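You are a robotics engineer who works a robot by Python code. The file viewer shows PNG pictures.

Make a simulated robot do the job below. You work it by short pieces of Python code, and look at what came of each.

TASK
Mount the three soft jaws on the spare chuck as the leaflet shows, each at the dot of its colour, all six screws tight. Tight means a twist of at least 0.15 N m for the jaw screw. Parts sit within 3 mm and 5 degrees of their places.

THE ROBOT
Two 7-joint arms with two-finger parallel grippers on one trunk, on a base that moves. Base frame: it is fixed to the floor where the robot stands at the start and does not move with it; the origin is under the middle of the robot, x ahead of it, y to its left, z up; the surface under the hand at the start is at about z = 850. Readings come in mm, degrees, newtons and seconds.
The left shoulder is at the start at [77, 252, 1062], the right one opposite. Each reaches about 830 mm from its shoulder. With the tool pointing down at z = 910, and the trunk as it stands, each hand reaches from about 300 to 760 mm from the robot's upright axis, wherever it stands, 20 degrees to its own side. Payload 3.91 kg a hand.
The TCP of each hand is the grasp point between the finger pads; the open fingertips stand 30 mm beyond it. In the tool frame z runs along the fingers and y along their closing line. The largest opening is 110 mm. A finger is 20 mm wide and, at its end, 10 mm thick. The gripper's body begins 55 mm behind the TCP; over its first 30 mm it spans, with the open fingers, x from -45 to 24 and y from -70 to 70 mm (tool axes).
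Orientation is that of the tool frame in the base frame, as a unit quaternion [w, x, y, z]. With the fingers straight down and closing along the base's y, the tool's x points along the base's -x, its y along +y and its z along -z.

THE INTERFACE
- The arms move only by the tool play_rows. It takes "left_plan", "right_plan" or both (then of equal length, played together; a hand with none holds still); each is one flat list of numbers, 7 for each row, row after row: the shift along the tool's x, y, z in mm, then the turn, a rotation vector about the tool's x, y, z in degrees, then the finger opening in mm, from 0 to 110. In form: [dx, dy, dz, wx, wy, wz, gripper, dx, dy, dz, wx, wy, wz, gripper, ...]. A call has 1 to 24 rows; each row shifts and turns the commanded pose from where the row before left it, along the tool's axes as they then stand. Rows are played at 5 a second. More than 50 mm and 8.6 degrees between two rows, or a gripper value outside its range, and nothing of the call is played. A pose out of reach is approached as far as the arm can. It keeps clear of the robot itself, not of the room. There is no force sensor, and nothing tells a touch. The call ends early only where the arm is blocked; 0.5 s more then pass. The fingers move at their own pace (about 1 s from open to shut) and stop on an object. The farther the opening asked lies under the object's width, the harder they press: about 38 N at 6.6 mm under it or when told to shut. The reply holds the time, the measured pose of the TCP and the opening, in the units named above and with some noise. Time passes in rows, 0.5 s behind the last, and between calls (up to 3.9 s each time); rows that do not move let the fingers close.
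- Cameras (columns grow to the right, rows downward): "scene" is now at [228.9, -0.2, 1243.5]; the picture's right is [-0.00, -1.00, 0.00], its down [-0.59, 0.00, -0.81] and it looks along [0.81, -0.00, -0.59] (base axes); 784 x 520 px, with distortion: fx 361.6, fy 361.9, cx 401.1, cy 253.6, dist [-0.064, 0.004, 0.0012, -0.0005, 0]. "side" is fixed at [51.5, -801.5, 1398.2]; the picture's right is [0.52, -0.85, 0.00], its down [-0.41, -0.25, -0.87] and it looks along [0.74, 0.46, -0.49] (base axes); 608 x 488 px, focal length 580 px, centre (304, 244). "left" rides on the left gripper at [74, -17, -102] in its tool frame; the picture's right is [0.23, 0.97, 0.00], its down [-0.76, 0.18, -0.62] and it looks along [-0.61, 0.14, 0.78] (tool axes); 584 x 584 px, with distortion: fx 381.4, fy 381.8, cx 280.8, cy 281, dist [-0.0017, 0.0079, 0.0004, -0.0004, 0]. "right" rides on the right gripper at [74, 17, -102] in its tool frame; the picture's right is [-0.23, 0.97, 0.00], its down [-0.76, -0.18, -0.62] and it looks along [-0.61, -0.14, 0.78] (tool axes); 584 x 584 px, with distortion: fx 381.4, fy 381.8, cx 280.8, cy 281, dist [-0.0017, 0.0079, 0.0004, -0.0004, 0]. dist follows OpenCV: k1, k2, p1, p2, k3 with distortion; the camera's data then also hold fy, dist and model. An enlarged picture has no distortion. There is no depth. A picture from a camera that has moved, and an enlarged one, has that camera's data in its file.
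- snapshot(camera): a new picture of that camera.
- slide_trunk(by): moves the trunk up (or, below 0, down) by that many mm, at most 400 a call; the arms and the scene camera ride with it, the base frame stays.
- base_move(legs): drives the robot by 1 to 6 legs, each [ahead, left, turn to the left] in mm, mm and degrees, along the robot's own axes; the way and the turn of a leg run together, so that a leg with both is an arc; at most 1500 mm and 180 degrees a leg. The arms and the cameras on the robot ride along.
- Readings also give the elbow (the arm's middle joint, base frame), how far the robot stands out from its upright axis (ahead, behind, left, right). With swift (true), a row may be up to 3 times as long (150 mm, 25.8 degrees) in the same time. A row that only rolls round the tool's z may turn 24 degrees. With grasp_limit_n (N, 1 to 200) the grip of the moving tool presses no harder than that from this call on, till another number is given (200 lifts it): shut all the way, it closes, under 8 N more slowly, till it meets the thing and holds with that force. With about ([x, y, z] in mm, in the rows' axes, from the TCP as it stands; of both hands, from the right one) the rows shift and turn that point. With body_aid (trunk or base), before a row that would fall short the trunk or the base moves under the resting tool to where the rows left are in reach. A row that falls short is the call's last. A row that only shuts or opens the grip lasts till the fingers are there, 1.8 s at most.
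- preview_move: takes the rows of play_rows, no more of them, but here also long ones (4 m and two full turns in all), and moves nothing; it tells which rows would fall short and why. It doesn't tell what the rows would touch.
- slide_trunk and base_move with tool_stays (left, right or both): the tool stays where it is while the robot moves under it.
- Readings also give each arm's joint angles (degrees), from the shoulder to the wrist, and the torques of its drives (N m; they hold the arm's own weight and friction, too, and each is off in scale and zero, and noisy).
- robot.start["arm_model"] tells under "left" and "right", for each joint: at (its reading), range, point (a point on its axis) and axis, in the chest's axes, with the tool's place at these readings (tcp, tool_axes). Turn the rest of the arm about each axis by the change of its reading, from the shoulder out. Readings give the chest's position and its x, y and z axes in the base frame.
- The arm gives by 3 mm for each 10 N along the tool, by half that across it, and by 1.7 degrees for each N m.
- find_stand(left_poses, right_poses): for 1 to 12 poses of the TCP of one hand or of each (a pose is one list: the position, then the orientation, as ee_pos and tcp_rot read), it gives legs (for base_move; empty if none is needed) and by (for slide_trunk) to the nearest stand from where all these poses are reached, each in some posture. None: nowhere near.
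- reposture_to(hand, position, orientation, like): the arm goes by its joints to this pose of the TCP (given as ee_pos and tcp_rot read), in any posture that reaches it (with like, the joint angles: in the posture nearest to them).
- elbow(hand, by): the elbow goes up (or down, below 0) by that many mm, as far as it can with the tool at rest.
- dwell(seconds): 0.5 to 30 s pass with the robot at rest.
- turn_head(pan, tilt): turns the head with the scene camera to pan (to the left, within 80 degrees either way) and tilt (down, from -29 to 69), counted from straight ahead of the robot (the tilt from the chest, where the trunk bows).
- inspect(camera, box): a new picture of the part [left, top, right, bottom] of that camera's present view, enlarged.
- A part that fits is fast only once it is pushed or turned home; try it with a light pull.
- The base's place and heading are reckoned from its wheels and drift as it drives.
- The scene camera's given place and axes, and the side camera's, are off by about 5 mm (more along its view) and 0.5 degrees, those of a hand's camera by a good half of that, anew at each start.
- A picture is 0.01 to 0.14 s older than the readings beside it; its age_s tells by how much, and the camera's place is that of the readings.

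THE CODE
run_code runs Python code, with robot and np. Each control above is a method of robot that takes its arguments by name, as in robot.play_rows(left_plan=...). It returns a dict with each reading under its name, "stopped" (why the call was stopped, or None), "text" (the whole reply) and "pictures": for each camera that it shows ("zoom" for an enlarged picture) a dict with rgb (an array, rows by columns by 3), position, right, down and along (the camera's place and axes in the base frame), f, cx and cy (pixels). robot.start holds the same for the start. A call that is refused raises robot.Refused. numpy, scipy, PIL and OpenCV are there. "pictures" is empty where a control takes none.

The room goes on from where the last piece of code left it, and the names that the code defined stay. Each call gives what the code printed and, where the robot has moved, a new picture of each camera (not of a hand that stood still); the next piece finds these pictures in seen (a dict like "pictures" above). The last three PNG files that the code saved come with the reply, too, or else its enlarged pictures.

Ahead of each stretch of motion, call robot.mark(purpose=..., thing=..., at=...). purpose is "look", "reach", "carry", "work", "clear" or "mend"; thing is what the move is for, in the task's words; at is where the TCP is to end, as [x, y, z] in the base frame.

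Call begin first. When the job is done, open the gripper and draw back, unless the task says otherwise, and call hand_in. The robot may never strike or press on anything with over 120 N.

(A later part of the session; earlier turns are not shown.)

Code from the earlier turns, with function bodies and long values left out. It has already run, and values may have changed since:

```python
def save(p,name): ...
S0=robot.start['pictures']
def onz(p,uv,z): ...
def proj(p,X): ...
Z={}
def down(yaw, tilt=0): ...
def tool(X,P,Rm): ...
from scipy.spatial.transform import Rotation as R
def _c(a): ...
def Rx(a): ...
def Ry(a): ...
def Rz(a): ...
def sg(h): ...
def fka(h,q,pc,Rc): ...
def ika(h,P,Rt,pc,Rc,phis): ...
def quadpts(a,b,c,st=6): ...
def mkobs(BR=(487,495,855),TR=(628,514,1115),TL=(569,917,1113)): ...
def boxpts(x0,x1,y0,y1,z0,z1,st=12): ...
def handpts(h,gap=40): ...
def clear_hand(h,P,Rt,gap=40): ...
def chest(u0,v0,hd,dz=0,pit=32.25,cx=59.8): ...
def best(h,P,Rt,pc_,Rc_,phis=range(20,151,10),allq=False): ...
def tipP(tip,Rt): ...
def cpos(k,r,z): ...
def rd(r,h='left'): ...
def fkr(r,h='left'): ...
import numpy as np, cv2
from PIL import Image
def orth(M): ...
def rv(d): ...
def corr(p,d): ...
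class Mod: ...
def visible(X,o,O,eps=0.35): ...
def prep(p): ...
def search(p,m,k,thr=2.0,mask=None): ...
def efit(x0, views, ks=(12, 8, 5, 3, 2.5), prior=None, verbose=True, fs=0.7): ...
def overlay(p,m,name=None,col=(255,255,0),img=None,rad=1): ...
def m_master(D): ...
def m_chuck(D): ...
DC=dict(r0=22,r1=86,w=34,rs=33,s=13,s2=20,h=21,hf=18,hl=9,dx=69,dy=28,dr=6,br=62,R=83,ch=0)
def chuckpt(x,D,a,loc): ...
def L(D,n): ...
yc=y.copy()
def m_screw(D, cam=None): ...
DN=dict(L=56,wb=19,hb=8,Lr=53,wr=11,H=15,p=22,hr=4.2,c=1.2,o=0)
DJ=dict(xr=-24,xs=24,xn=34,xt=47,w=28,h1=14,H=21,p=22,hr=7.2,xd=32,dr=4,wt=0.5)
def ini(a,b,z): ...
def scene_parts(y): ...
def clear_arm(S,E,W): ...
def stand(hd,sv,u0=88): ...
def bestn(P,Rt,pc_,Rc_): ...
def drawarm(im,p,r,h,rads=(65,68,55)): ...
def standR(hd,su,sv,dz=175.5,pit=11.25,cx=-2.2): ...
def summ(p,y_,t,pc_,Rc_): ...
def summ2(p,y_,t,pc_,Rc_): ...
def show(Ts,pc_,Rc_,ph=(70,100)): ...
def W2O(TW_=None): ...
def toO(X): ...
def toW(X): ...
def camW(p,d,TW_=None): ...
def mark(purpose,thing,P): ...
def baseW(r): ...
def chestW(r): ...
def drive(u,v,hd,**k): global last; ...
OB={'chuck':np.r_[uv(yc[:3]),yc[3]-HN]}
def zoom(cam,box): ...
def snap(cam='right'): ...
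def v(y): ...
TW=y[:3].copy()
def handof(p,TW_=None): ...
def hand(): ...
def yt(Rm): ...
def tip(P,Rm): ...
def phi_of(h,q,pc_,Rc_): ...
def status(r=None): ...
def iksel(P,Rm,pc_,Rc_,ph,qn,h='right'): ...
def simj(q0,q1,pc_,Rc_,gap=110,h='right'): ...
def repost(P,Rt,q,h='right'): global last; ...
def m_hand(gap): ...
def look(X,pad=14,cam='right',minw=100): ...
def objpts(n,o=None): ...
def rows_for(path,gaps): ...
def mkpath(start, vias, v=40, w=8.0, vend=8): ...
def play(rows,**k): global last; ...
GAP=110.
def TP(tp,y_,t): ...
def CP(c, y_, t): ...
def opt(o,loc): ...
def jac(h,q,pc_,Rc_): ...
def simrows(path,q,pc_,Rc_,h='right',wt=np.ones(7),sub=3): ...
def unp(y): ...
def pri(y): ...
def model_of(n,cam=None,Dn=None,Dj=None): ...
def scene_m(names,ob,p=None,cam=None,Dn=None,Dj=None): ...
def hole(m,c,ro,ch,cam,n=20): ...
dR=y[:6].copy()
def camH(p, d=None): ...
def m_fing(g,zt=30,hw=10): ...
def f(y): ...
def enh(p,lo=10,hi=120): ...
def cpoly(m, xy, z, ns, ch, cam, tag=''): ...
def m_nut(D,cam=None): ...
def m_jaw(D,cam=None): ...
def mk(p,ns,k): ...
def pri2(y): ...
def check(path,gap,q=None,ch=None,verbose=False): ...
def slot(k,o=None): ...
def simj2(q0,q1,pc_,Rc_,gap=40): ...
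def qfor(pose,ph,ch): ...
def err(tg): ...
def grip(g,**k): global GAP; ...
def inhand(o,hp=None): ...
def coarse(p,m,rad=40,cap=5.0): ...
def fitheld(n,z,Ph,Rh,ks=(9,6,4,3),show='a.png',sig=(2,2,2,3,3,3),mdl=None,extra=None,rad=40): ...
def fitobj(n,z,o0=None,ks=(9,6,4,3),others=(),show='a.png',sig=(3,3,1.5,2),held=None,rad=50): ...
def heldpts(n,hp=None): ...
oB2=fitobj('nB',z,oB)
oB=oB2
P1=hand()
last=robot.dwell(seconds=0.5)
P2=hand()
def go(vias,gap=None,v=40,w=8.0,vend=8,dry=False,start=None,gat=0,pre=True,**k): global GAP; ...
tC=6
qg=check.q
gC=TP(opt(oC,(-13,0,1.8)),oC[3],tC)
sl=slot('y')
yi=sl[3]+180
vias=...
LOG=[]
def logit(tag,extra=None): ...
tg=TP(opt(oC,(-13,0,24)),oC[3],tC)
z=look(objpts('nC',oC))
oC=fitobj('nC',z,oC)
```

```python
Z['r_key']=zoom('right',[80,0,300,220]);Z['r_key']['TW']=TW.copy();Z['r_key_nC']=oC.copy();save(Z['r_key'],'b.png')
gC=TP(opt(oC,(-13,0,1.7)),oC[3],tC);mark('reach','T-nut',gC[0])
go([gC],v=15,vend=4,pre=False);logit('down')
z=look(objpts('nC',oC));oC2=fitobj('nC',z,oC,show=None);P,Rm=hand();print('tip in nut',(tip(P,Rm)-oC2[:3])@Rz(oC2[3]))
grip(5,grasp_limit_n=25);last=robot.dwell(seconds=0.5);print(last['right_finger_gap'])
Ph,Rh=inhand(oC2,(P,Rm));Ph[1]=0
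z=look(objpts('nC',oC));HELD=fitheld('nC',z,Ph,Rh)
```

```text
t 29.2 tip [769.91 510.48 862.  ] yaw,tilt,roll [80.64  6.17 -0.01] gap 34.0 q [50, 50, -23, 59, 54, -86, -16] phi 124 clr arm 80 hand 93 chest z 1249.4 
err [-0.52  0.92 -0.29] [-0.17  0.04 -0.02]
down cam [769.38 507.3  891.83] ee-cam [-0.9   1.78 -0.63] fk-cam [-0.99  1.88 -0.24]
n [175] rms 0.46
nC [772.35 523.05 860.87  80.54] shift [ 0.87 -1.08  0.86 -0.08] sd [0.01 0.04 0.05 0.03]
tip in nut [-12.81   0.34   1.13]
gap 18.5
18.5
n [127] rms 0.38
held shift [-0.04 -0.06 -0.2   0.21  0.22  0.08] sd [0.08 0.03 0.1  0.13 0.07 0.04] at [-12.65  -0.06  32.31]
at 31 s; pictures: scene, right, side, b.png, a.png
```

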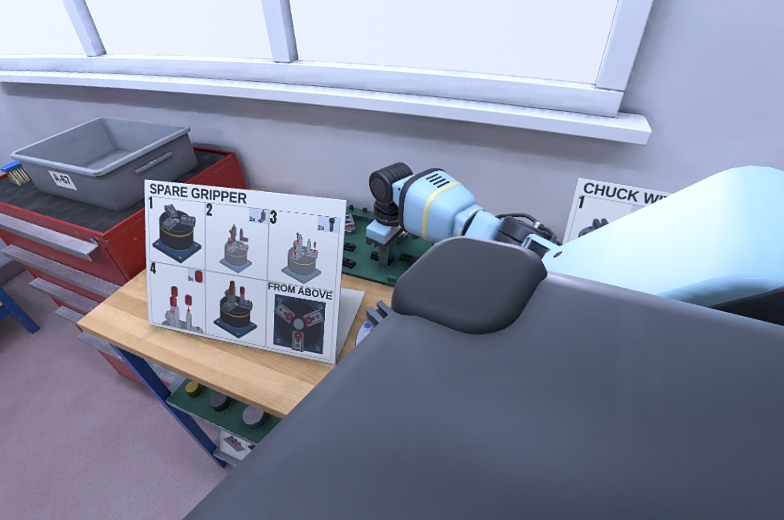

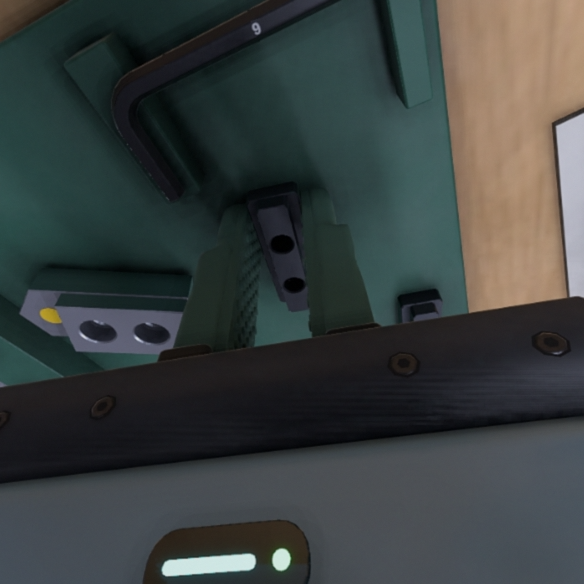

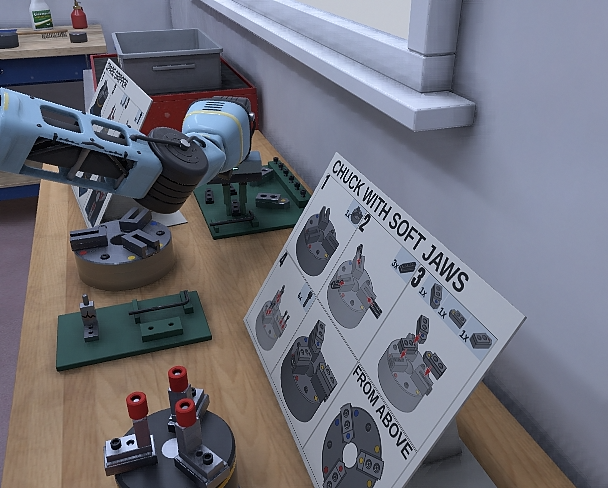

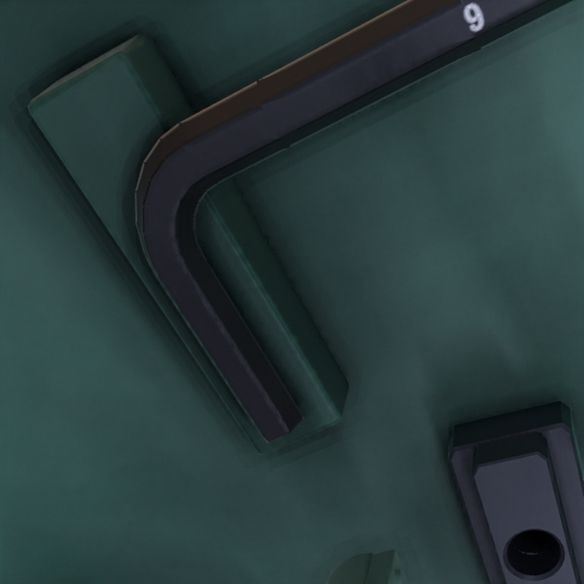

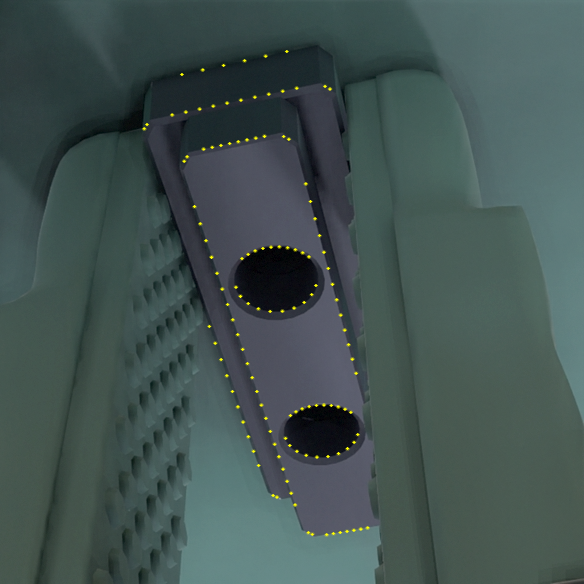

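```python
oC=oC2;tg=TP(opt(oC,(-16,0,32)),oC[3],tC);mark('carry','T-nut',TP(opt(slot('y'),(130,0,-15)),yi,tC)[0])
go([tg],v=14,vend=4,pre=False)
z=look(heldpts('nC'));HELD=fitheld('nC',z,*HELD);P,Rm=hand();print('nut axes',(Rm@HELD[1]).round(3).tolist())
```

```text
t 31.9 tip [769.14 509.14 893.2 ] yaw,tilt,roll [80.7   5.65 -0.25] gap 18.5 q [51, 52, -23, 63, 55, -90, -14] phi 124 clr arm 78 hand 88 chest z 1249.4 
err [ 0.67 -2.07 -0.35] [ 0.38  0.19 -0.16]
n [122] rms 0.37
held shift [-0.1   0.02  0.13  0.22 -0.06 -0.06] sd [0.07 0.03 0.09 0.13 0.06 0.04] at [-12.75  -0.04  32.43]
nut axes [[0.163, -0.987, 0.005], [0.987, 0.163, 0.011], [-0.012, 0.003, 1.0]]
at 32 s; pictures: scene, right, side, a.png
```

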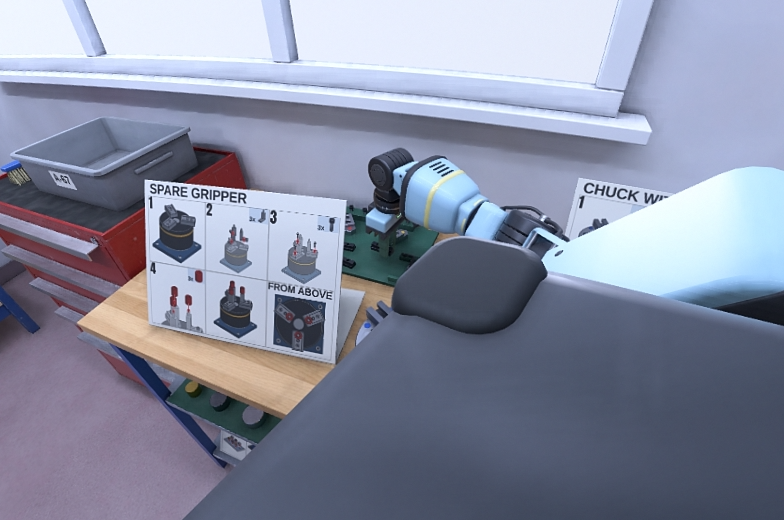

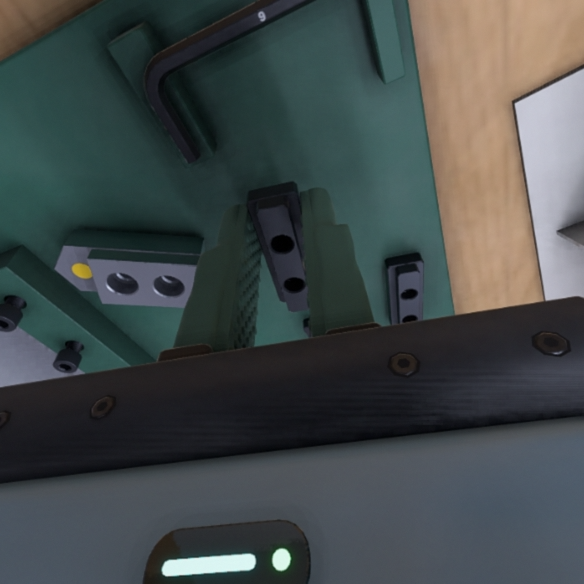

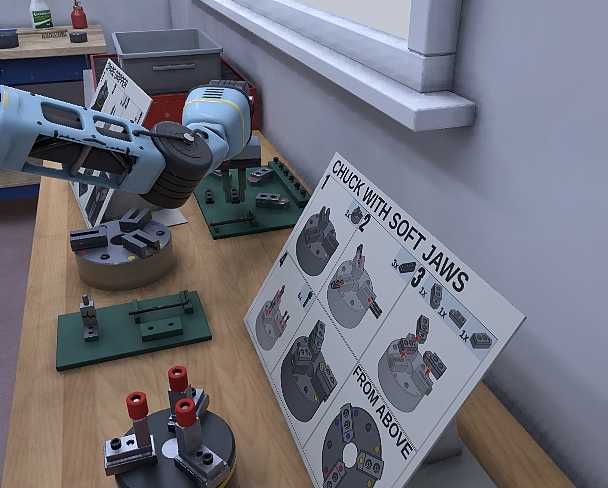

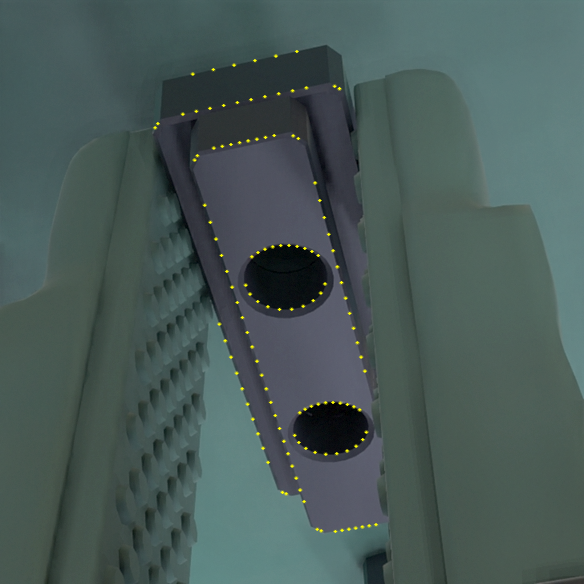

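```python
def handfor(X,Ro,held=None):
    Ph,Rh=held or HELD;Rm=Ro@Rh.T;return (np.array(X,float)-Rm@Ph,Rm)
def nutpose(k,r_,dz,flip,o=None,lat=0,pitch=0):
    sl=slot(k,o);return handfor(opt(sl,(r_,lat,-DC['hf']+dz)),Rz(sl[3])@Ry(pitch)@Rz(180*flip))
tg=nutpose('y',86+28+8,16,1)
go([TP((745,450,950),88,tC),TP((690,350,965),105,tC),tg],v=45,vend=6)
def heldmod(n,z,pad=0):
    P,Rm=handof(z,z['TW']);return Mod().add(model_of(n),P+Rm@HELD[0],Rm@HELD[1])
def slotpts(k,o=None,r0=50,r1=100): sl=slot(k,o);return np.array([opt(sl,(a,b,c_)) for a in (r0,r1) for b in (-37,37) for c_ in (0,-22)])
z=look(slotpts('y'),pad=5);oK=fitobj('chuck',z,held=heldmod('nC',z));Z['y1']=z
```

```text
plan: rows 10 margin 13 arm 81 hand 88 lowest 976 tip 157 err -0.0 q end [-31, 51, 44, 131, 68, -98, -35] phi 112
t 34.5 tip [605.52 265.57 927.03] yaw,tilt,roll [120.52   6.71  -0.06] gap 18.5 q [18, 117, -52, 130, 89, -34, -21] phi 42 clr arm 183 hand 120 chest z 1250.7 
err [-1.13  0.4   0.6 ] [-0.14 -0.52  0.11]
n [28] rms 0.52
chuck [538.36 380.09 927.97 180.22] shift [ 2.29 -2.01 -0.8  -0.35] sd [0.23 0.41 0.4  0.15]
at 35 s; pictures: scene, right, side, a.png
```

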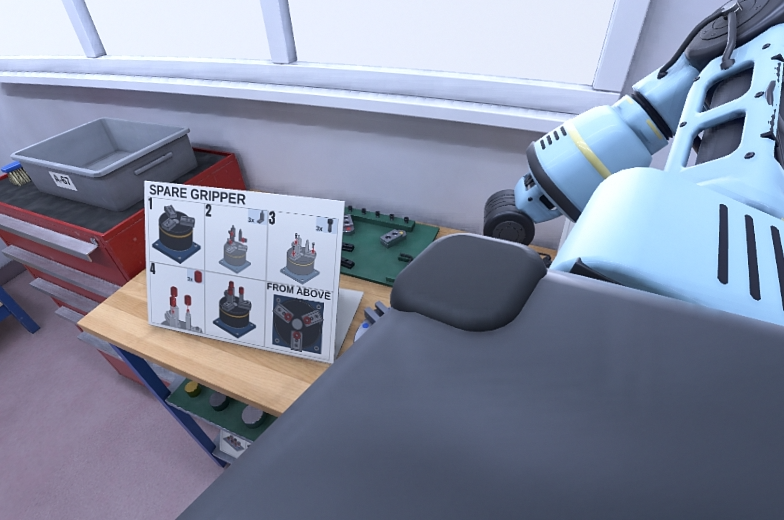

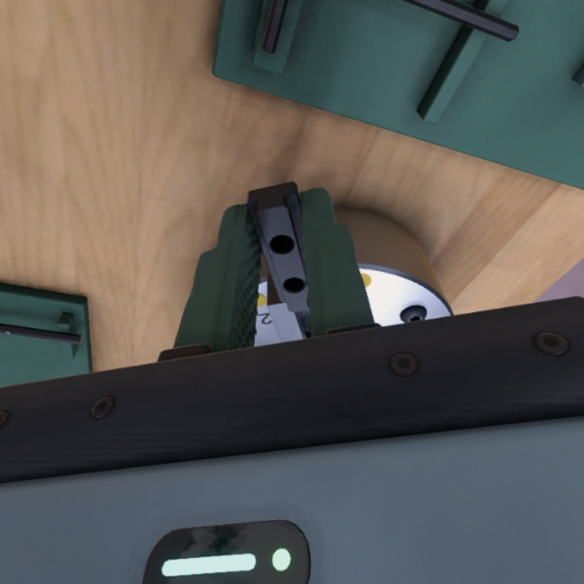

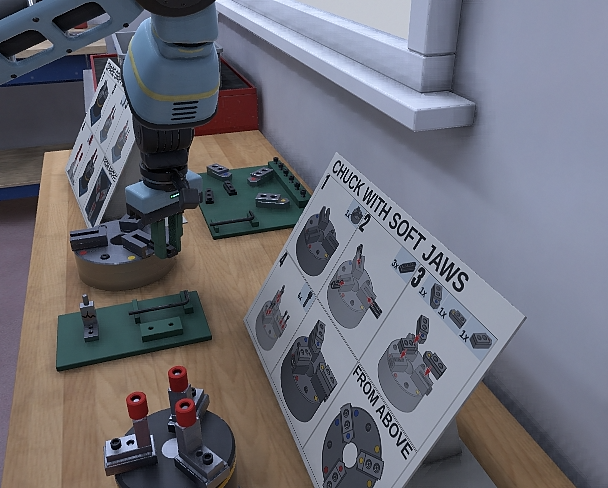

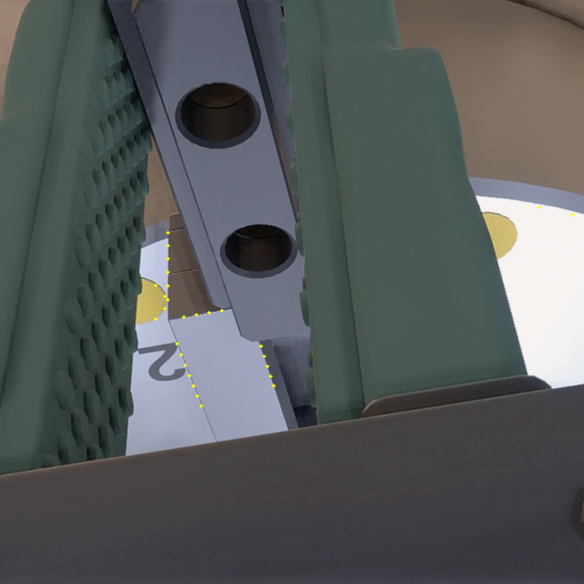

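```python
def m_master(D):
    m=Mod();r0,r1,w,rs,s,s2,h,hf,hl=[D[k] for k in 'r0 r1 w rs s s2 h hf hl'.split()];w/=2;s/=2;s2/=2
    m.seg((r0,-w,0),(r0,w,0),14);m.seg((rs,-s,0),(rs,s,0),6)
    for g in (1,-1):
        m.seg((r0,g*w,0),(r1,g*w,0),36);m.seg((rs,g*s,0),(r1-2,g*s,0),32);m.seg((r1,g*w,0),(r1,g*(s+1.5),0),8)
        m.seg((r0,g*w,0),(r0,g*w,-h),8);m.seg((r1,g*w,0),(r1,g*w,-hf),10);m.seg((r0,g*w,-h),(r1-6,g*w,-h),12)
        m.seg((r1,g*s2,-hl),(r1,g*s2,-hf),4)
        m.box(rs,r1,*sorted((g*s,g*w)),-hl,0);m.box(rs,r1,*sorted((g*10,g*w)),-hf,-hl+1)
    m.seg((r1,-s2,-hf),(r1,s2,-hf),8);m.seg((r0,-w,-h),(r0,w,-h),8)
    m.box(r0,rs+0.5,-w,w,-h,0);m.box(r0,r1,-w,w,-h,-hf);return m
def m_chuck(D):
    m=Mod();h=D['h'];j=m_master(D)
    for a in (0,120,240):
        m.add(j,Rm=Rz(a))
        for g in (1,-1): m.circ(Rz(a)@[D['dx'],g*D['dy'],-h+0.1],D['dr'],24,'dot')
        b=Rz(a+60)@[D['br'],0,0];m.cyl(b,D['bR']-0.6,-h,-h+2,8);m.cyl(b,4.5,-h,-h+4.5,8);m.circ(b+[0,0,-h+0.3],D['bR'],16,'btn')
    m.circ((0,0,-h),D['R'],160,'rim');m.circ((0,0,-h-D['cr']),D['R2'],160,'rim2');m.circ((0,0,-h),D['rb'],40,'bore')
    m.cyl((0,0),D['R'],-h-55,-h,48);m.cyl((0,0),D['R2']-0.2,-h-55,-h-D['cr'],48);return m
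DC.update(R2=85,cr=2,bR=7,br=60,rb=22)
keys='r0 r1 w rs s h dx dy s2 hf dr R R2 cr br bR rb'.split();nk=len(keys)
def mk(k,c):
    def v(y):
        D=dict(DC);D.update(zip(keys,y[4:4+nk]));return corr(Z[k],y[4+nk+6*c:10+nk+6*c]),Mod().add(m_chuck(D),y[:3],Rz(y[3]))
    if k=='r1_chuck': v.mask=lambda u:u[:,1]<495-u[:,0]*0.155
    if k=='sc1_chuck': v.mask=lambda u:u[:,0]<570
    return v
views=[mk(*a) for a in [('sc_chuck',0),('sc1_chuck',3),('sd_chuck',1),('sd_slot',1),('r1_chuck',2)]]
dd=np.r_[yc[-18:],yc[-18:-12]]
p=corr(Z['sc_chuck'],yc[-18:-12]);print((onz(p,[(115,263),(477,441),(494,172)],yc[2]-21.7)-yc[:3])@Rz(yc[3]))
y,sd=efit(np.r_[yc[:4],[DC[k] for k in keys],dd],views,ks=(10,7,4,3,2.5),prior=lambda y:(y[4+nk:]-dd)/np.tile([.1,.1,.1,1,1,1],4))
print(y[:4],dict(zip(keys,y[4:4+nk].round(2).tolist())));overlay(*views[0](y),'a.png');overlay(*views[4](y),'b.png');ynew=y
Z['sd_y1']=zoom('side',[95,200,195,280]);save(Z['sd_y1'],'c.png')
```

```text
[[ 33.2  -56.82 -21.7 ]
 [ 33.17  57.17 -21.7 ]
 [-66.    -0.   -21.7 ]]
n [1002, 941, 963, 657, 823] rms 0.34
[656.18 -47.85 928.61 140.92] {'r0': 26.02, 'r1': 85.84, 'w': 35.76, 'rs': 37.96, 's': 11.95, 'h': 21.76, 'dx': 67.91, 'dy': 28.96, 's2': 22.99, 'hf': 18.18, 'dr': 5.97, 'R': 82.91, 'R2': 84.91, 'cr': 2.04, 'br': 62.53, 'bR': 4.85, 'rb': 22.91}
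at 35 s; pictures: a.png, b.png, c.png
```

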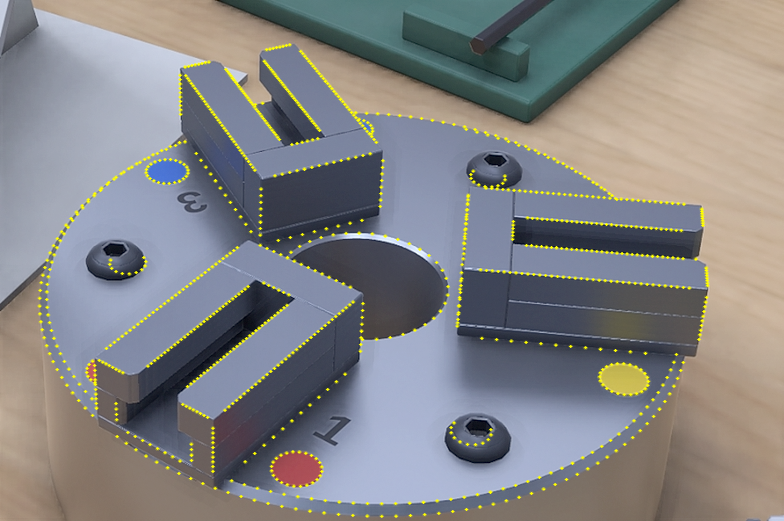

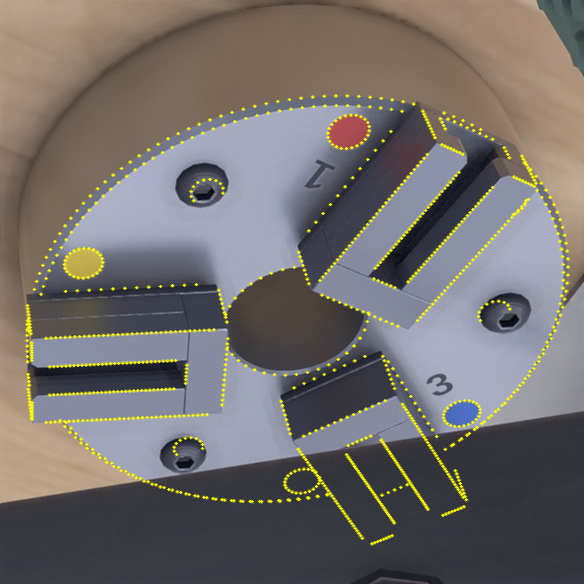

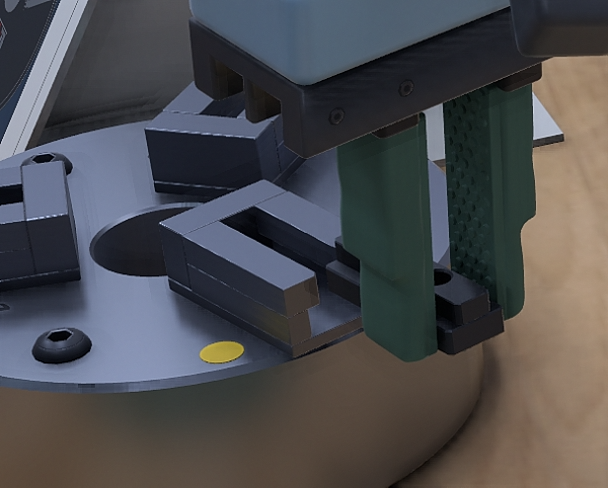

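```python
DC.update(zip(keys,ynew[4:4+nk]));DC.update(br=66,bR=7.3)
KS=ynew[:4].copy();dDK=ynew[4+nk+6:10+nk+6].copy()
def sideK(p):
    # the side camera in the chuck's frame
    q=corr(p,dDK);A=Rz(KS[3]).T;q['position']=A@(q['position']-KS[:3])
    for k in ('right','down','along'): q[k]=A@q[k]
    return q
def sidezoom(XK,w=100):
    u_=proj(sideK(S0['side']),np.array(XK).reshape(-1,3)).reshape(-1,2).mean(0);return zoom('side',[u_[0]-w/2,u_[1]-w*0.4,u_[0]+w/2,u_[1]+w*0.4])
def m_hand(gap):
    m=Mod();g=gap/2
    for s_ in (1,-1):
        m.box(-10.8,10.8,*sorted((s_*(g-0.5),s_*(g+11.3))),0,30.8);m.box(-11,11,*sorted((s_*(g-0.5),s_*(g+16.5))),-56,12)
    m.box(-24,24,-62,62,-100,-53.5);return m
def greenmask(p,dil=5):
    im=cv2.GaussianBlur(p['rgb'].astype(np.float32),(0,0),1.5);g=(im[...,1]>im[...,0]*1.06+1)&(im[...,1]>im[...,2]*0.99)
    g=cv2.dilate(cv2.morphologyEx(g.astype(np.uint8),cv2.MORPH_OPEN,np.ones((5,5))),np.ones((2*dil+1,2*dil+1)))>0;H,W=g.shape
    return lambda u_:~g[np.clip(u_[:,1],0,H-1).astype(int),np.clip(u_[:,0],0,W-1).astype(int)]
ONCH={}   # parts on the chuck: name -> (kind, pose in the chuck's frame)
def chuckmod(camK=None,edges=True):
    m=Mod().add(m_chuck(DC))
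    for n,(kind,o) in ONCH.items():
        c=None if camK is None else (camK-o[:3])@Rz(o[3])
        if kind=='n': m.add(m_nut(DN,c),o[:3],Rz(o[3]),edges=False)
        elif kind=='j': m.add(m_jaw(DJ,c),o[:3],Rz(o[3]),edges=edges)
        else: mm=Mod();mm.cyl((0,0),6.8,-8,0.3,12);m.add(mm,o[:3],edges=False)
    return m
def fitchuck(zs,hm=None,zside=None,o0=None,ks=(9,6,4,3),rad=50,show=True,sig=(3,3,1.5,0.7)):
    # zs: hand pictures (same pose); hm: function cam -> model of the held part
    o0=OB['chuck'].copy() if o0 is None else np.array(o0,float);views=[];P,Rm=handof(zs[0],zs[0]['TW']);mh=m_hand(zs[0]['gap'])
    occ=Mod().add(mh,P,Rm,edges=False)
    if hm: occ.add(hm(None),P+Rm@HELD[0],Rm@HELD[1],edges=False)
    for z in zs:
        q=camW(z,dR,z['TW']);mK=chuckmod((q['position']-o0[:3])@Rz(o0[3]))
        v=lambda y,q=q,mK=mK:(q,Mod().add(mK,y[:3],Rz(y[3])).add(occ,edges=False));v.mask=greenmask(z);views.append(v)
    y0=o0.copy()
    if rad: d,e=coarse(*views[0](y0),rad);y0[:3]+=d-e*d[2]/e[2]*0.7
    y,sd=efit(y0,views,ks=ks,prior=lambda y:(y-o0)/np.array(sig))
    if zside is not None:
        print(' hand only',y,sd);qs=sideK(zside);mK2=chuckmod()
        def vs(y):
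            A=Rz(y[3]).T;Ph=A@(P-y[:3]);Rh=A@Rm;Po=Ph+Rh@HELD[0];Ro=Rh@HELD[1]
            return qs,Mod().add(hm((qs['position']-Po)@Ro),Po,Ro).add(mh,Ph,Rh,edges=False).add(mK2,edges=False)
        vs.mask=greenmask(zside,3);views.append(vs);y,sd=efit(y,views,ks=(5,4,3,2.5),prior=lambda y:(y-o0)/np.array(sig))
    print('chuck',y,'shift',y-o0,'sd',sd)
    if show:
        ims=[overlay(*v(y)) for v in views];Image.fromarray(np.hstack([np.pad(i,((0,584-i.shape[0]),(0,0),(0,0))) for i in ims])).save('a.png')
    return y
def relK(o,k,flip):
    # the held part in the slot's frame
    P,Rm=hand();sl=slot(k,o);X=(P+Rm@HELD[0]-sl[:3])@Rz(sl[3]);A=Rz(sl[3]).T@Rm@HELD[1]@Rz(180*flip)
    print('part in slot frame r %.2f lat %.2f z %.2f'%tuple(X),'roll,pitch,yaw',np.degrees(R.from_matrix(A).as_rotvec()));return X,A
hmN=lambda c:m_nut(DN,c)
z2=zoom('right',[235,215,465,445]);z2.update(gap=z['gap'],TW=TW.copy())
oK=fitchuck([z,z2],hmN,Z['sd_y1'],oK,rad=0);relK(oK,'y',1);
```

```text
n [63, 96] rms 0.51
 hand only [538.27 379.01 928.54 180.6 ] [0.08 0.08 0.1  0.04]
n [60, 96, 44] rms 0.58
chuck [536.31 381.09 925.88 181.49] shift [-2.06  1.01 -2.09  1.27] sd [0.1  0.1  0.12 0.06]
part in slot frame r 121.72 lat -1.06 z 0.22 roll,pitch,yaw [-0.38  0.39 -1.04]
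at 35 s; pictures: a.png
```

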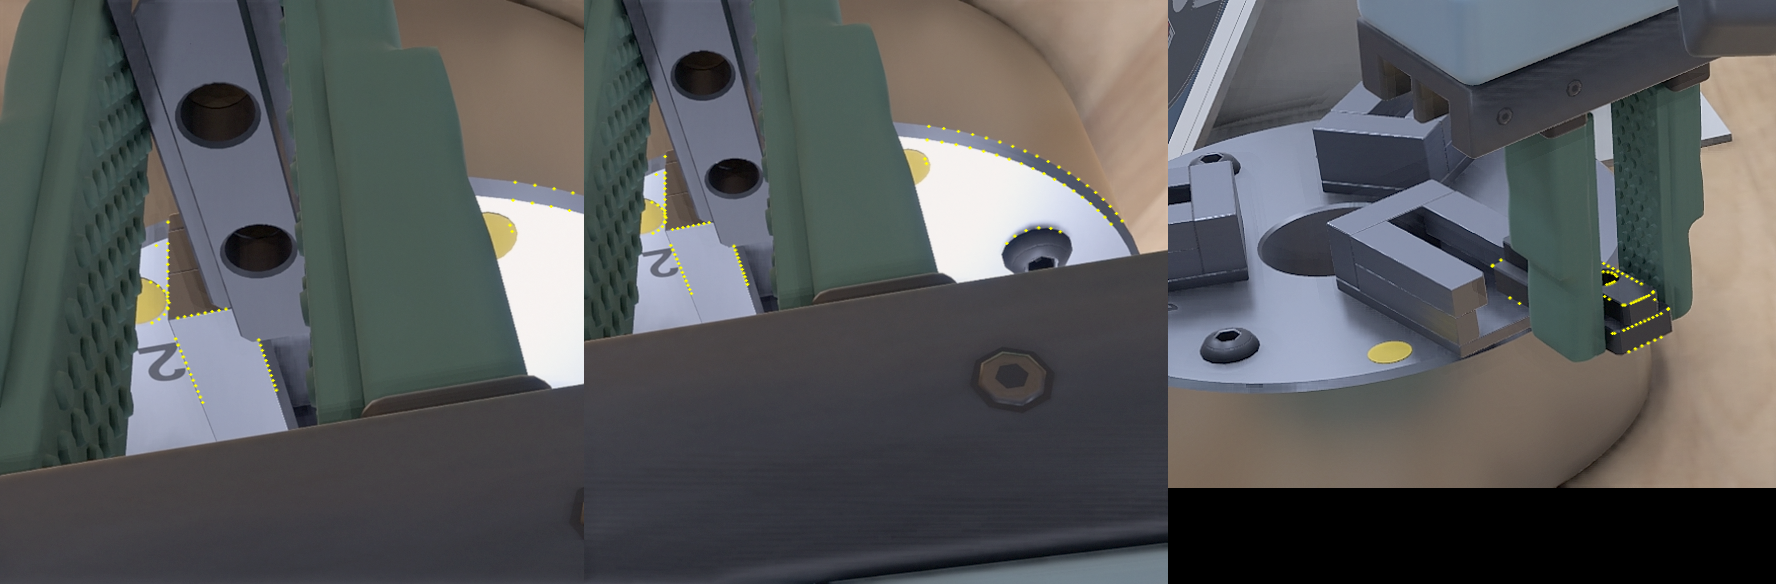

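```python
zs_=zoom('side',[128,218,196,272]);qs=sideK(zs_);P,Rm=hand()
def sidem(y):
    A=Rz(y[3]).T;Ph=A@(P-y[:3]);Rh=A@Rm;Po=Ph+Rh@HELD[0];Ro=Rh@HELD[1]
    return Mod().add(m_nut(DN,(qs['position']-Po)@Ro),Po,Ro).add(m_hand(18.5),Ph,Rh,edges=False).add(chuckmod())
big=lambda im:cv2.resize(im,None,fx=1.6,fy=1.6,interpolation=cv2.INTER_CUBIC)
Image.fromarray(big(overlay(qs,sidem(np.array([538.27,379.01,928.54,180.6])),img=enh(zs_,5,130),rad=0.7))).save('a.png')
Image.fromarray(big(overlay(qs,sidem(oK),img=enh(zs_,5,130),rad=0.7))).save('b.png')
```

```text
at 35 s; pictures: a.png, b.png
```

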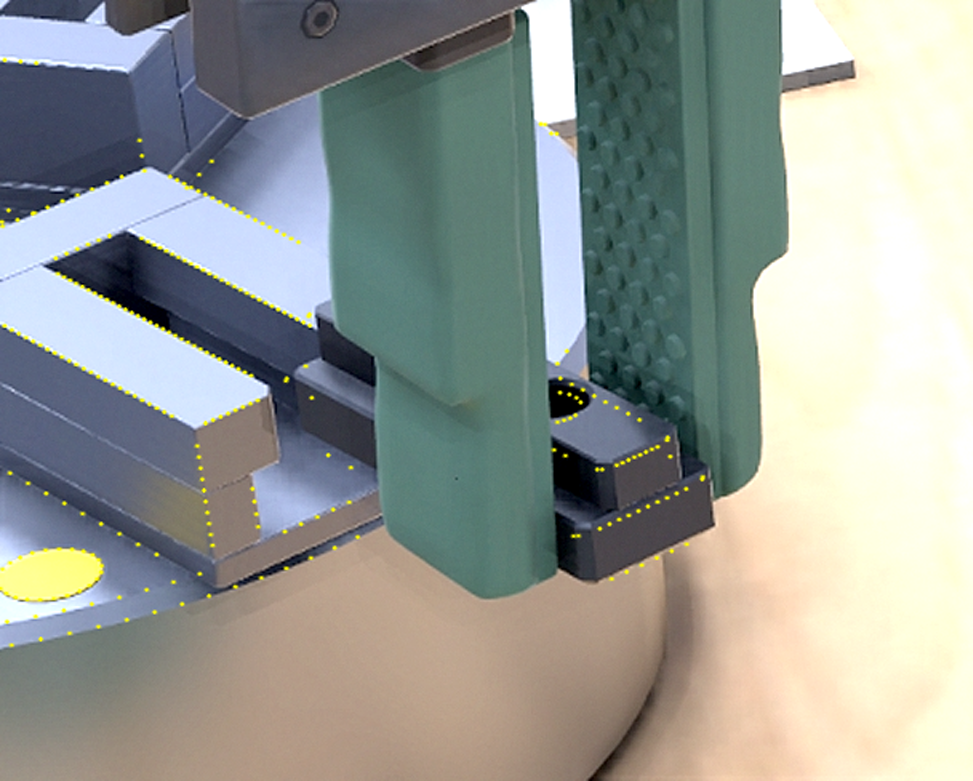

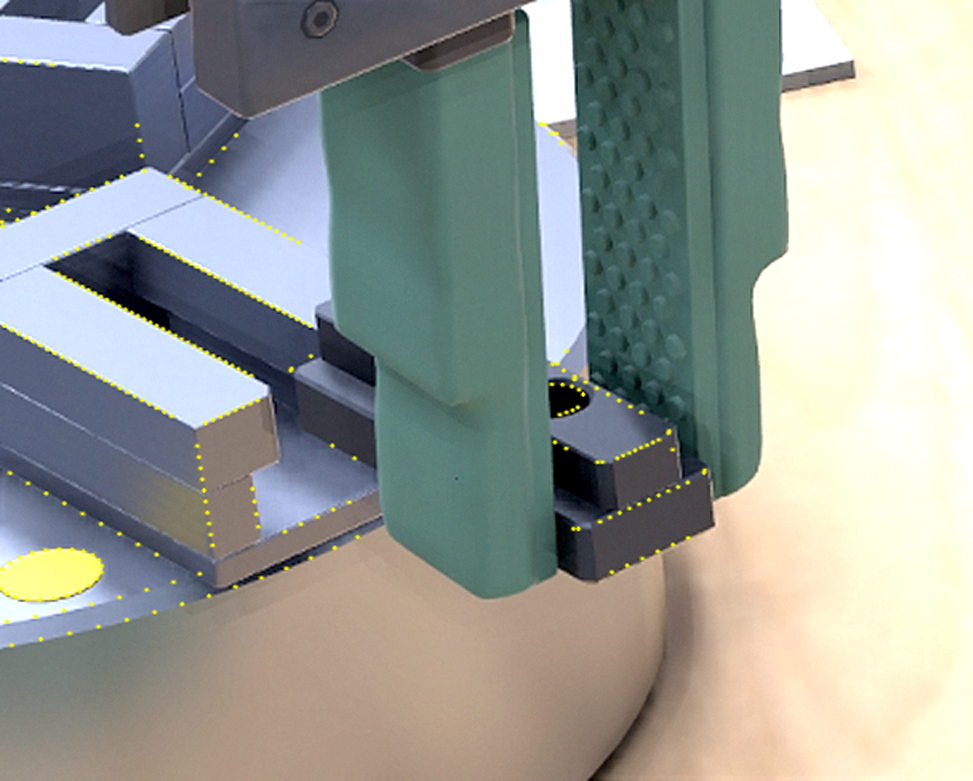

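```python
def RK(y): return rv([y[4],y[5],0])@Rz(y[3])
def fitchuck(zs,hm=None,zside=None,o0=None,ks=(9,6,4,3),rad=50,show=True,sig=(2,2,1.0,0.3),pw=5):
    o0=OB['chuck'].copy() if o0 is None else np.array(o0,float);views=[];P,Rm=handof(zs[0],zs[0]['TW']);mh=m_hand(zs[0]['gap'])
    occ=Mod().add(mh,P,Rm,edges=False);o6=np.r_[o0,0,0]
    if hm: occ.add(hm(None),P+Rm@HELD[0],Rm@HELD[1],edges=False)
    for z in zs:
        q=camW(z,dR,z['TW']);mK=chuckmod((q['position']-o0[:3])@Rz(o0[3]))
        v=lambda y,q=q,mK=mK:(q,Mod().add(mK,y[:3],RK(y)).add(occ,edges=False));v.mask=greenmask(z);views.append(v)
    y0=o6.copy();pr=lambda y:pw*(y-o6)/np.r_[sig,.2,.2]
    if rad: d,e=coarse(*views[0](y0),rad);y0[:3]+=d-e*d[2]/e[2]*0.7
    y,sd=efit(y0,views,ks=ks,prior=pr)
    if zside is not None:
        print(' hand only',y);qs=sideK(zside);mK2=chuckmod()
        def vs(y):
            A=RK(y).T;Ph=A@(P-y[:3]);Rh=A@Rm;Po=Ph+Rh@HELD[0];Ro=Rh@HELD[1]
            return qs,Mod().add(hm((qs['position']-Po)@Ro),Po,Ro).add(mh,Ph,Rh,edges=False).add(mK2,edges=False)
        vs.mask=greenmask(zside,3);views+=[vs,vs];y,sd=efit(y,views,ks=(7,5,3,2.5),prior=pr);views.pop()
    print('chuck',y,'shift',y-o6,'sd',sd)
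    if show:
        ims=[overlay(*v(y)) for v in (views[:1]+views[len(zs):])];Image.fromarray(np.hstack([np.pad(i,((0,584-i.shape[0]),(0,0),(0,0))) for i in ims])).save('a.png')
    return y[:4]
oK=fitchuck([z,z2],hmN,zs_,[537.5,380,927.8,180.56],rad=0);relK(oK,'y',1)
tg=nutpose('y',86+28+3.5,0.9,1,oK);mark('carry','T-nut',tg[0]);go([tg],v=10,vend=3,pre=False)
def zz(box): z=zoom('right',box);z.update(gap=last['right_finger_gap'],TW=TW.copy());return z
z=zz([235,235,385,385]);z2=zz([235,215,465,445]);zs_=zoom('side',[122,222,190,276])
HELD=fitheld('nC',look(heldpts('nC')),*HELD,show=None,rad=0)
oK2=fitchuck([z,z2],hmN,zs_,oK,rad=25);relK(oK2,'y',1);Image.fromarray(big(enh(zs_,5,150))).save('b.png')
```

```text
n [63, 97] rms 0.57
 hand only [538.11 379.38 928.04 180.63  -0.04  -0.03]
n [64, 98, 52, 52] rms 0.66
chuck [537.84 379.82 927.44 180.57   0.03  -0.  ] shift [ 0.34 -0.18 -0.36  0.01  0.03 -0.  ] sd [0.05 0.06 0.08 0.03 0.02 0.02]
part in slot frame r 119.86 lat 0.22 z -1.34 roll,pitch,yaw [-0.38  0.38 -0.12]
t 35.4 tip [604.48 267.55 910.98] yaw,tilt,roll [120.47   6.49  -0.36] gap 18.5 q [17, 114, -52, 129, 84, -34, -18] phi 43 clr arm 177 hand 115 chest z 1250.7 
err [-0.4   0.01  0.2 ] [-0.09 -0.15  0.18]
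n [125] rms 0.47
held shift [-0.15  0.37  0.12  1.45 -0.13  0.17] sd [0.08 0.04 0.1  0.16 0.08 0.04] at [-12.9    0.33  32.55]
n [44, 65] rms 0.49
 hand only [537.69 379.24 927.67 180.59  -0.03  -0.02]
n [44, 65, 54, 54] rms 0.62
chuck [537.62 379.53 927.34 180.54  -0.01   0.01] shift [-0.22 -0.3  -0.1  -0.03 -0.01  0.01] sd [0.05 0.06 0.07 0.03 0.02 0.02]
part in slot frame r 117.32 lat 0.38 z -17.44 roll,pitch,yaw [-1.53  0.29  0.02]
at 35 s; pictures: scene, right, side, a.png, b.png
```

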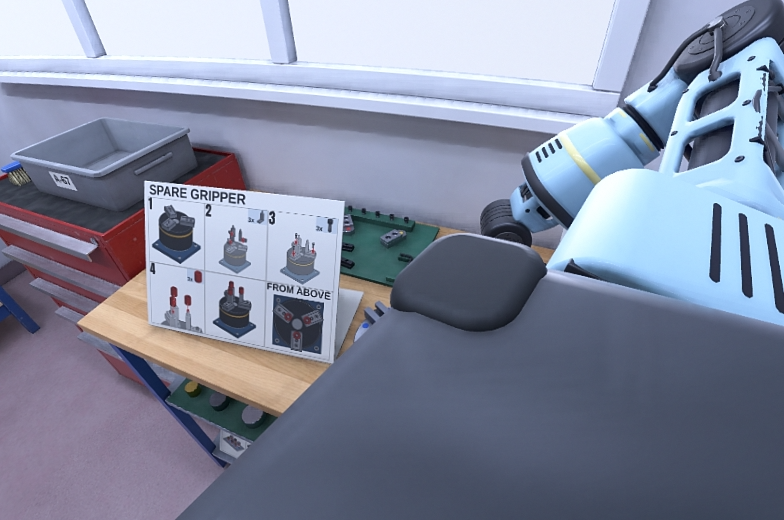

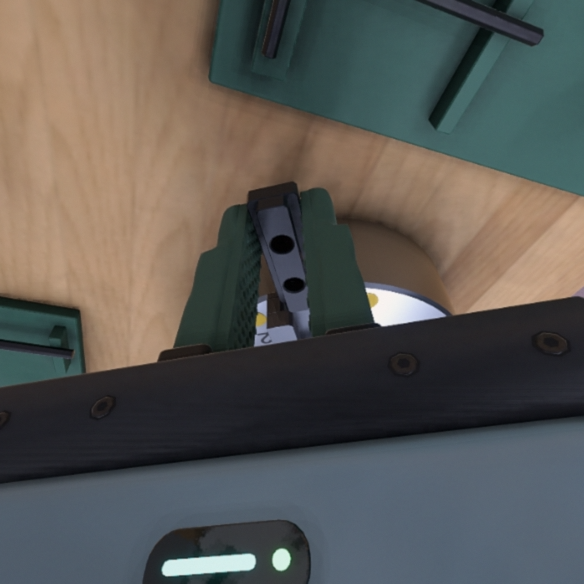

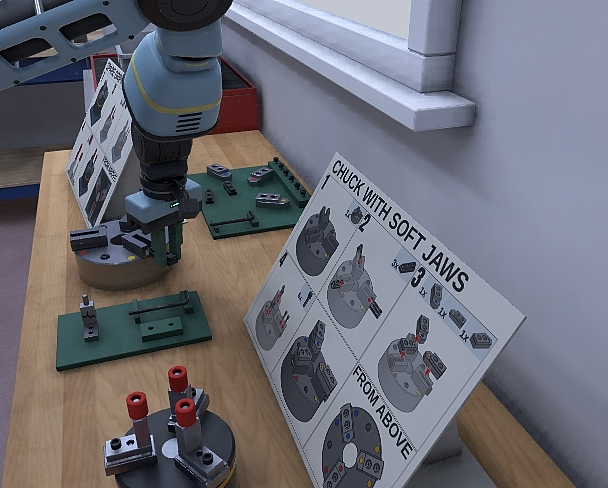

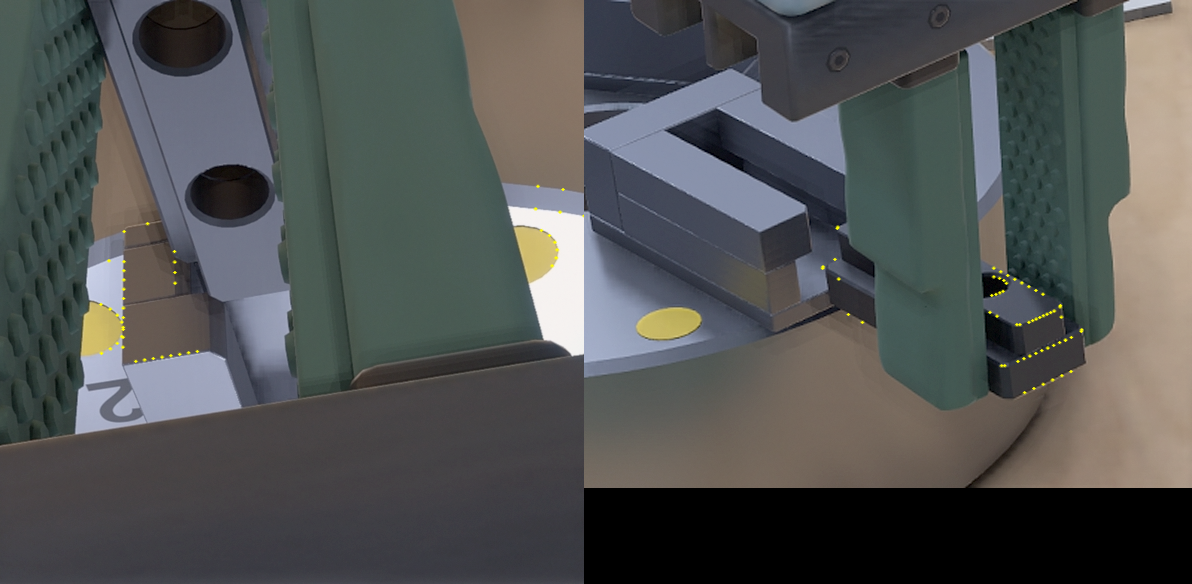

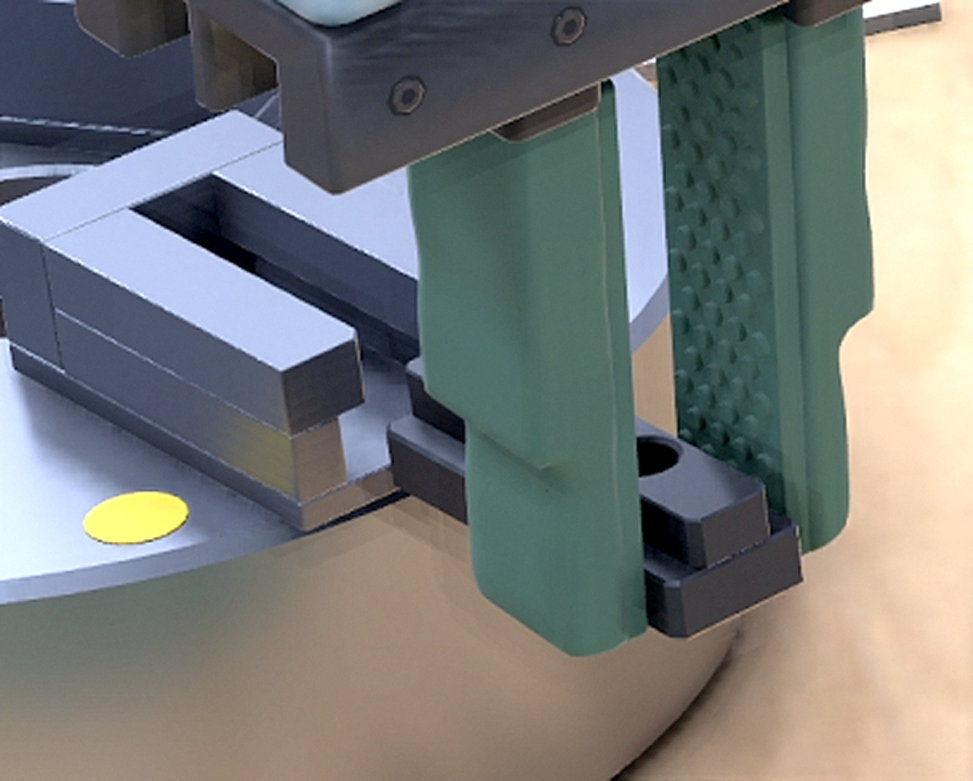

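```python
def fitheld2(n,z,held,mdl=None,show=None,rad=0,sig=(1,0.15,1,0.3,2,0.3),ks=(7,5,3,2.5),extra=None):
    Ph,Rh=held;q=camH(z);occ=m_hand(z['gap'])
    if extra is not None: occ.add(extra,edges=False)
    def ps(y): return Ph+y[:3],rv(y[3:6])@Rh
    def v(y):
        P,Rm=ps(y);c=(q['position']-P)@Rm;return q,Mod().add(mdl(c) if mdl else model_of(n,c),P,Rm).add(occ,edges=False)
    y0=np.zeros(6)
    if rad: y0[:3]=coarse(*v(y0),rad)[0]
    y,sd=efit(y0,[v],ks=ks,prior=lambda y:4*y/np.array(sig));print('held shift',y,'at',ps(y)[0])
    if show: overlay(*v(y),show)
    return ps(y)
t_=np.degrees(np.arctan2(HELD[1][2,0],-HELD[1][0,0]));Rh0=down(0,t_).T;print(t_,np.degrees(R.from_matrix(HELD[1]@Rh0.T).as_rotvec()))
HELD=fitheld2('nC',look(heldpts('nC')),(np.array([-12.75,0,32.43]),Rh0),show='a.png')
X,A=relK(oK2,'y',1);qs=sideK(zs_)
def pj(l_): return proj(qs,Rz(120)@(X+A@np.array(l_,float)))*1.6
for l_ in [(-27.8,-8.3,7),(-26.5,-9.55,7),(-26.5,-9.55,0),(26.5,-9.55,7),(27.8,-8.3,7),(27.8,-8.3,0),(27.8,8.3,7),(26.5,9.55,7),(27.8,8.3,0),(-27.8,-4.1,13.8),(-26.5,-5.4,13.8),(27.8,-4.1,13.8),(27.8,4.1,13.8)]: print(l_,pj(l_))
for l_ in [(86,-18,0),(86,-18,-18.2),(86,-11.5,-18.2),(86,-18,-8.8),(86,-7.5,-8.8)]: print(l_,proj(qs,Rz(120)@np.array(l_))*1.6)
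```

```text
6.194245254119873 [-1.89  0.    0.12]
n [125] rms 0.42
held shift [-0.01 -0.06 -0.06 -0.05  0.14  0.01] at [-12.76  -0.06  32.37]
part in slot frame r 117.47 lat 0.76 z -17.27 roll,pitch,yaw [ 0.31  0.15 -0.07]
(-27.8, -8.3, 7) [384.6  424.07]
(-26.5, -9.55, 7) [382.42 431.73]
(-26.5, -9.55, 0) [390.24 483.15]
(26.5, -9.55, 7) [663.13 584.49]
(27.8, -8.3, 7) [679.12 584.06]
(27.8, -8.3, 0) [686.12 636.57]
(27.8, 8.3, 7) [795.66 527.66]
(26.5, 9.55, 7) [797.21 519.69]
(27.8, 8.3, 0) [802.16 579.77]
(-27.8, -4.1, 13.8) [406.7  360.45]
(-26.5, -5.4, 13.8) [404.2  368.16]
(27.8, -4.1, 13.8) [702.14 518.39]
(27.8, 4.1, 13.8) [759.95 490.72]
(86, -18, 0) [279.5  371.01]
(86, -18, -18.2) [300.37 506.09]
(86, -11.5, -18.2) [346.53 485.13]
(86, -18, -8.8) [289.64 436.63]
(86, -7.5, -8.8) [364.43 403.19]
at 35 s; pictures: a.png
```

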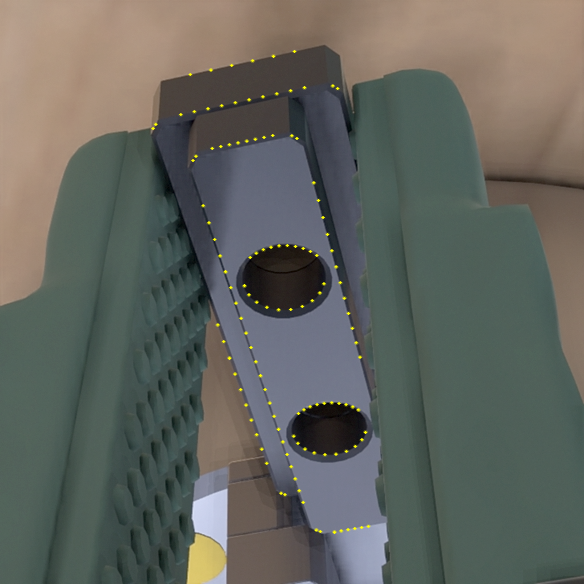

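```python
DC.update(hf=17.8,hl=8.5);oK=oK2
mark('carry','T-nut',nutpose('y',86,0.9,1,oK)[0])
go([nutpose('y',115.5,0.9,1,oK,lat=-0.1),nutpose('y',108.5,0.9,1,oK,lat=-0.1)],v=3,vend=2,pre=False)
z=zz([235,235,385,385]);z2=zz([235,215,465,445]);zs_=zoom('side',[118,220,186,274])
HELD=fitheld2('nC',look(heldpts('nC')),HELD)
oK2=fitchuck([z,z2],hmN,zs_,oK,rad=0);relK(oK2,'y',1);Image.fromarray(big(enh(zs_,5,150))).save('b.png');print(last['right_joint torques'])
```

```text
t 36.6 tip [601.   275.55 912.82] yaw,tilt,roll [120.9    6.13  -0.59] gap 18.5 q [16, 113, -50, 130, 83, -36, -16] phi 45 clr arm 184 hand 122 chest z 1250.7 
err [-1.53 -0.65 -1.44] [-0.1   0.57 -0.36]
n [126] rms 0.40
held shift [-0.04 -0.03  0.06 -0.02 -0.03  0.03] at [-12.8   -0.09  32.43]
n [22, 49] rms 0.74
 hand only [537.27 380.94 927.46 180.48   0.     0.01]
n [22, 49, 32, 32] rms 0.65
chuck [537.3  380.82 927.57 180.48  -0.02  -0.  ] shift [-0.32  1.29  0.23 -0.06 -0.02 -0.  ] sd [0.06 0.07 0.08 0.03 0.02 0.02]
part in slot frame r 110.05 lat 1.50 z -15.81 roll,pitch,yaw [ 0.51 -0.17  0.39]
[6.32, 15.2, 3.95, -0.55, -0.08, 0.04, -0.09]
at 37 s; pictures: scene, right, side, a.png, b.png
```

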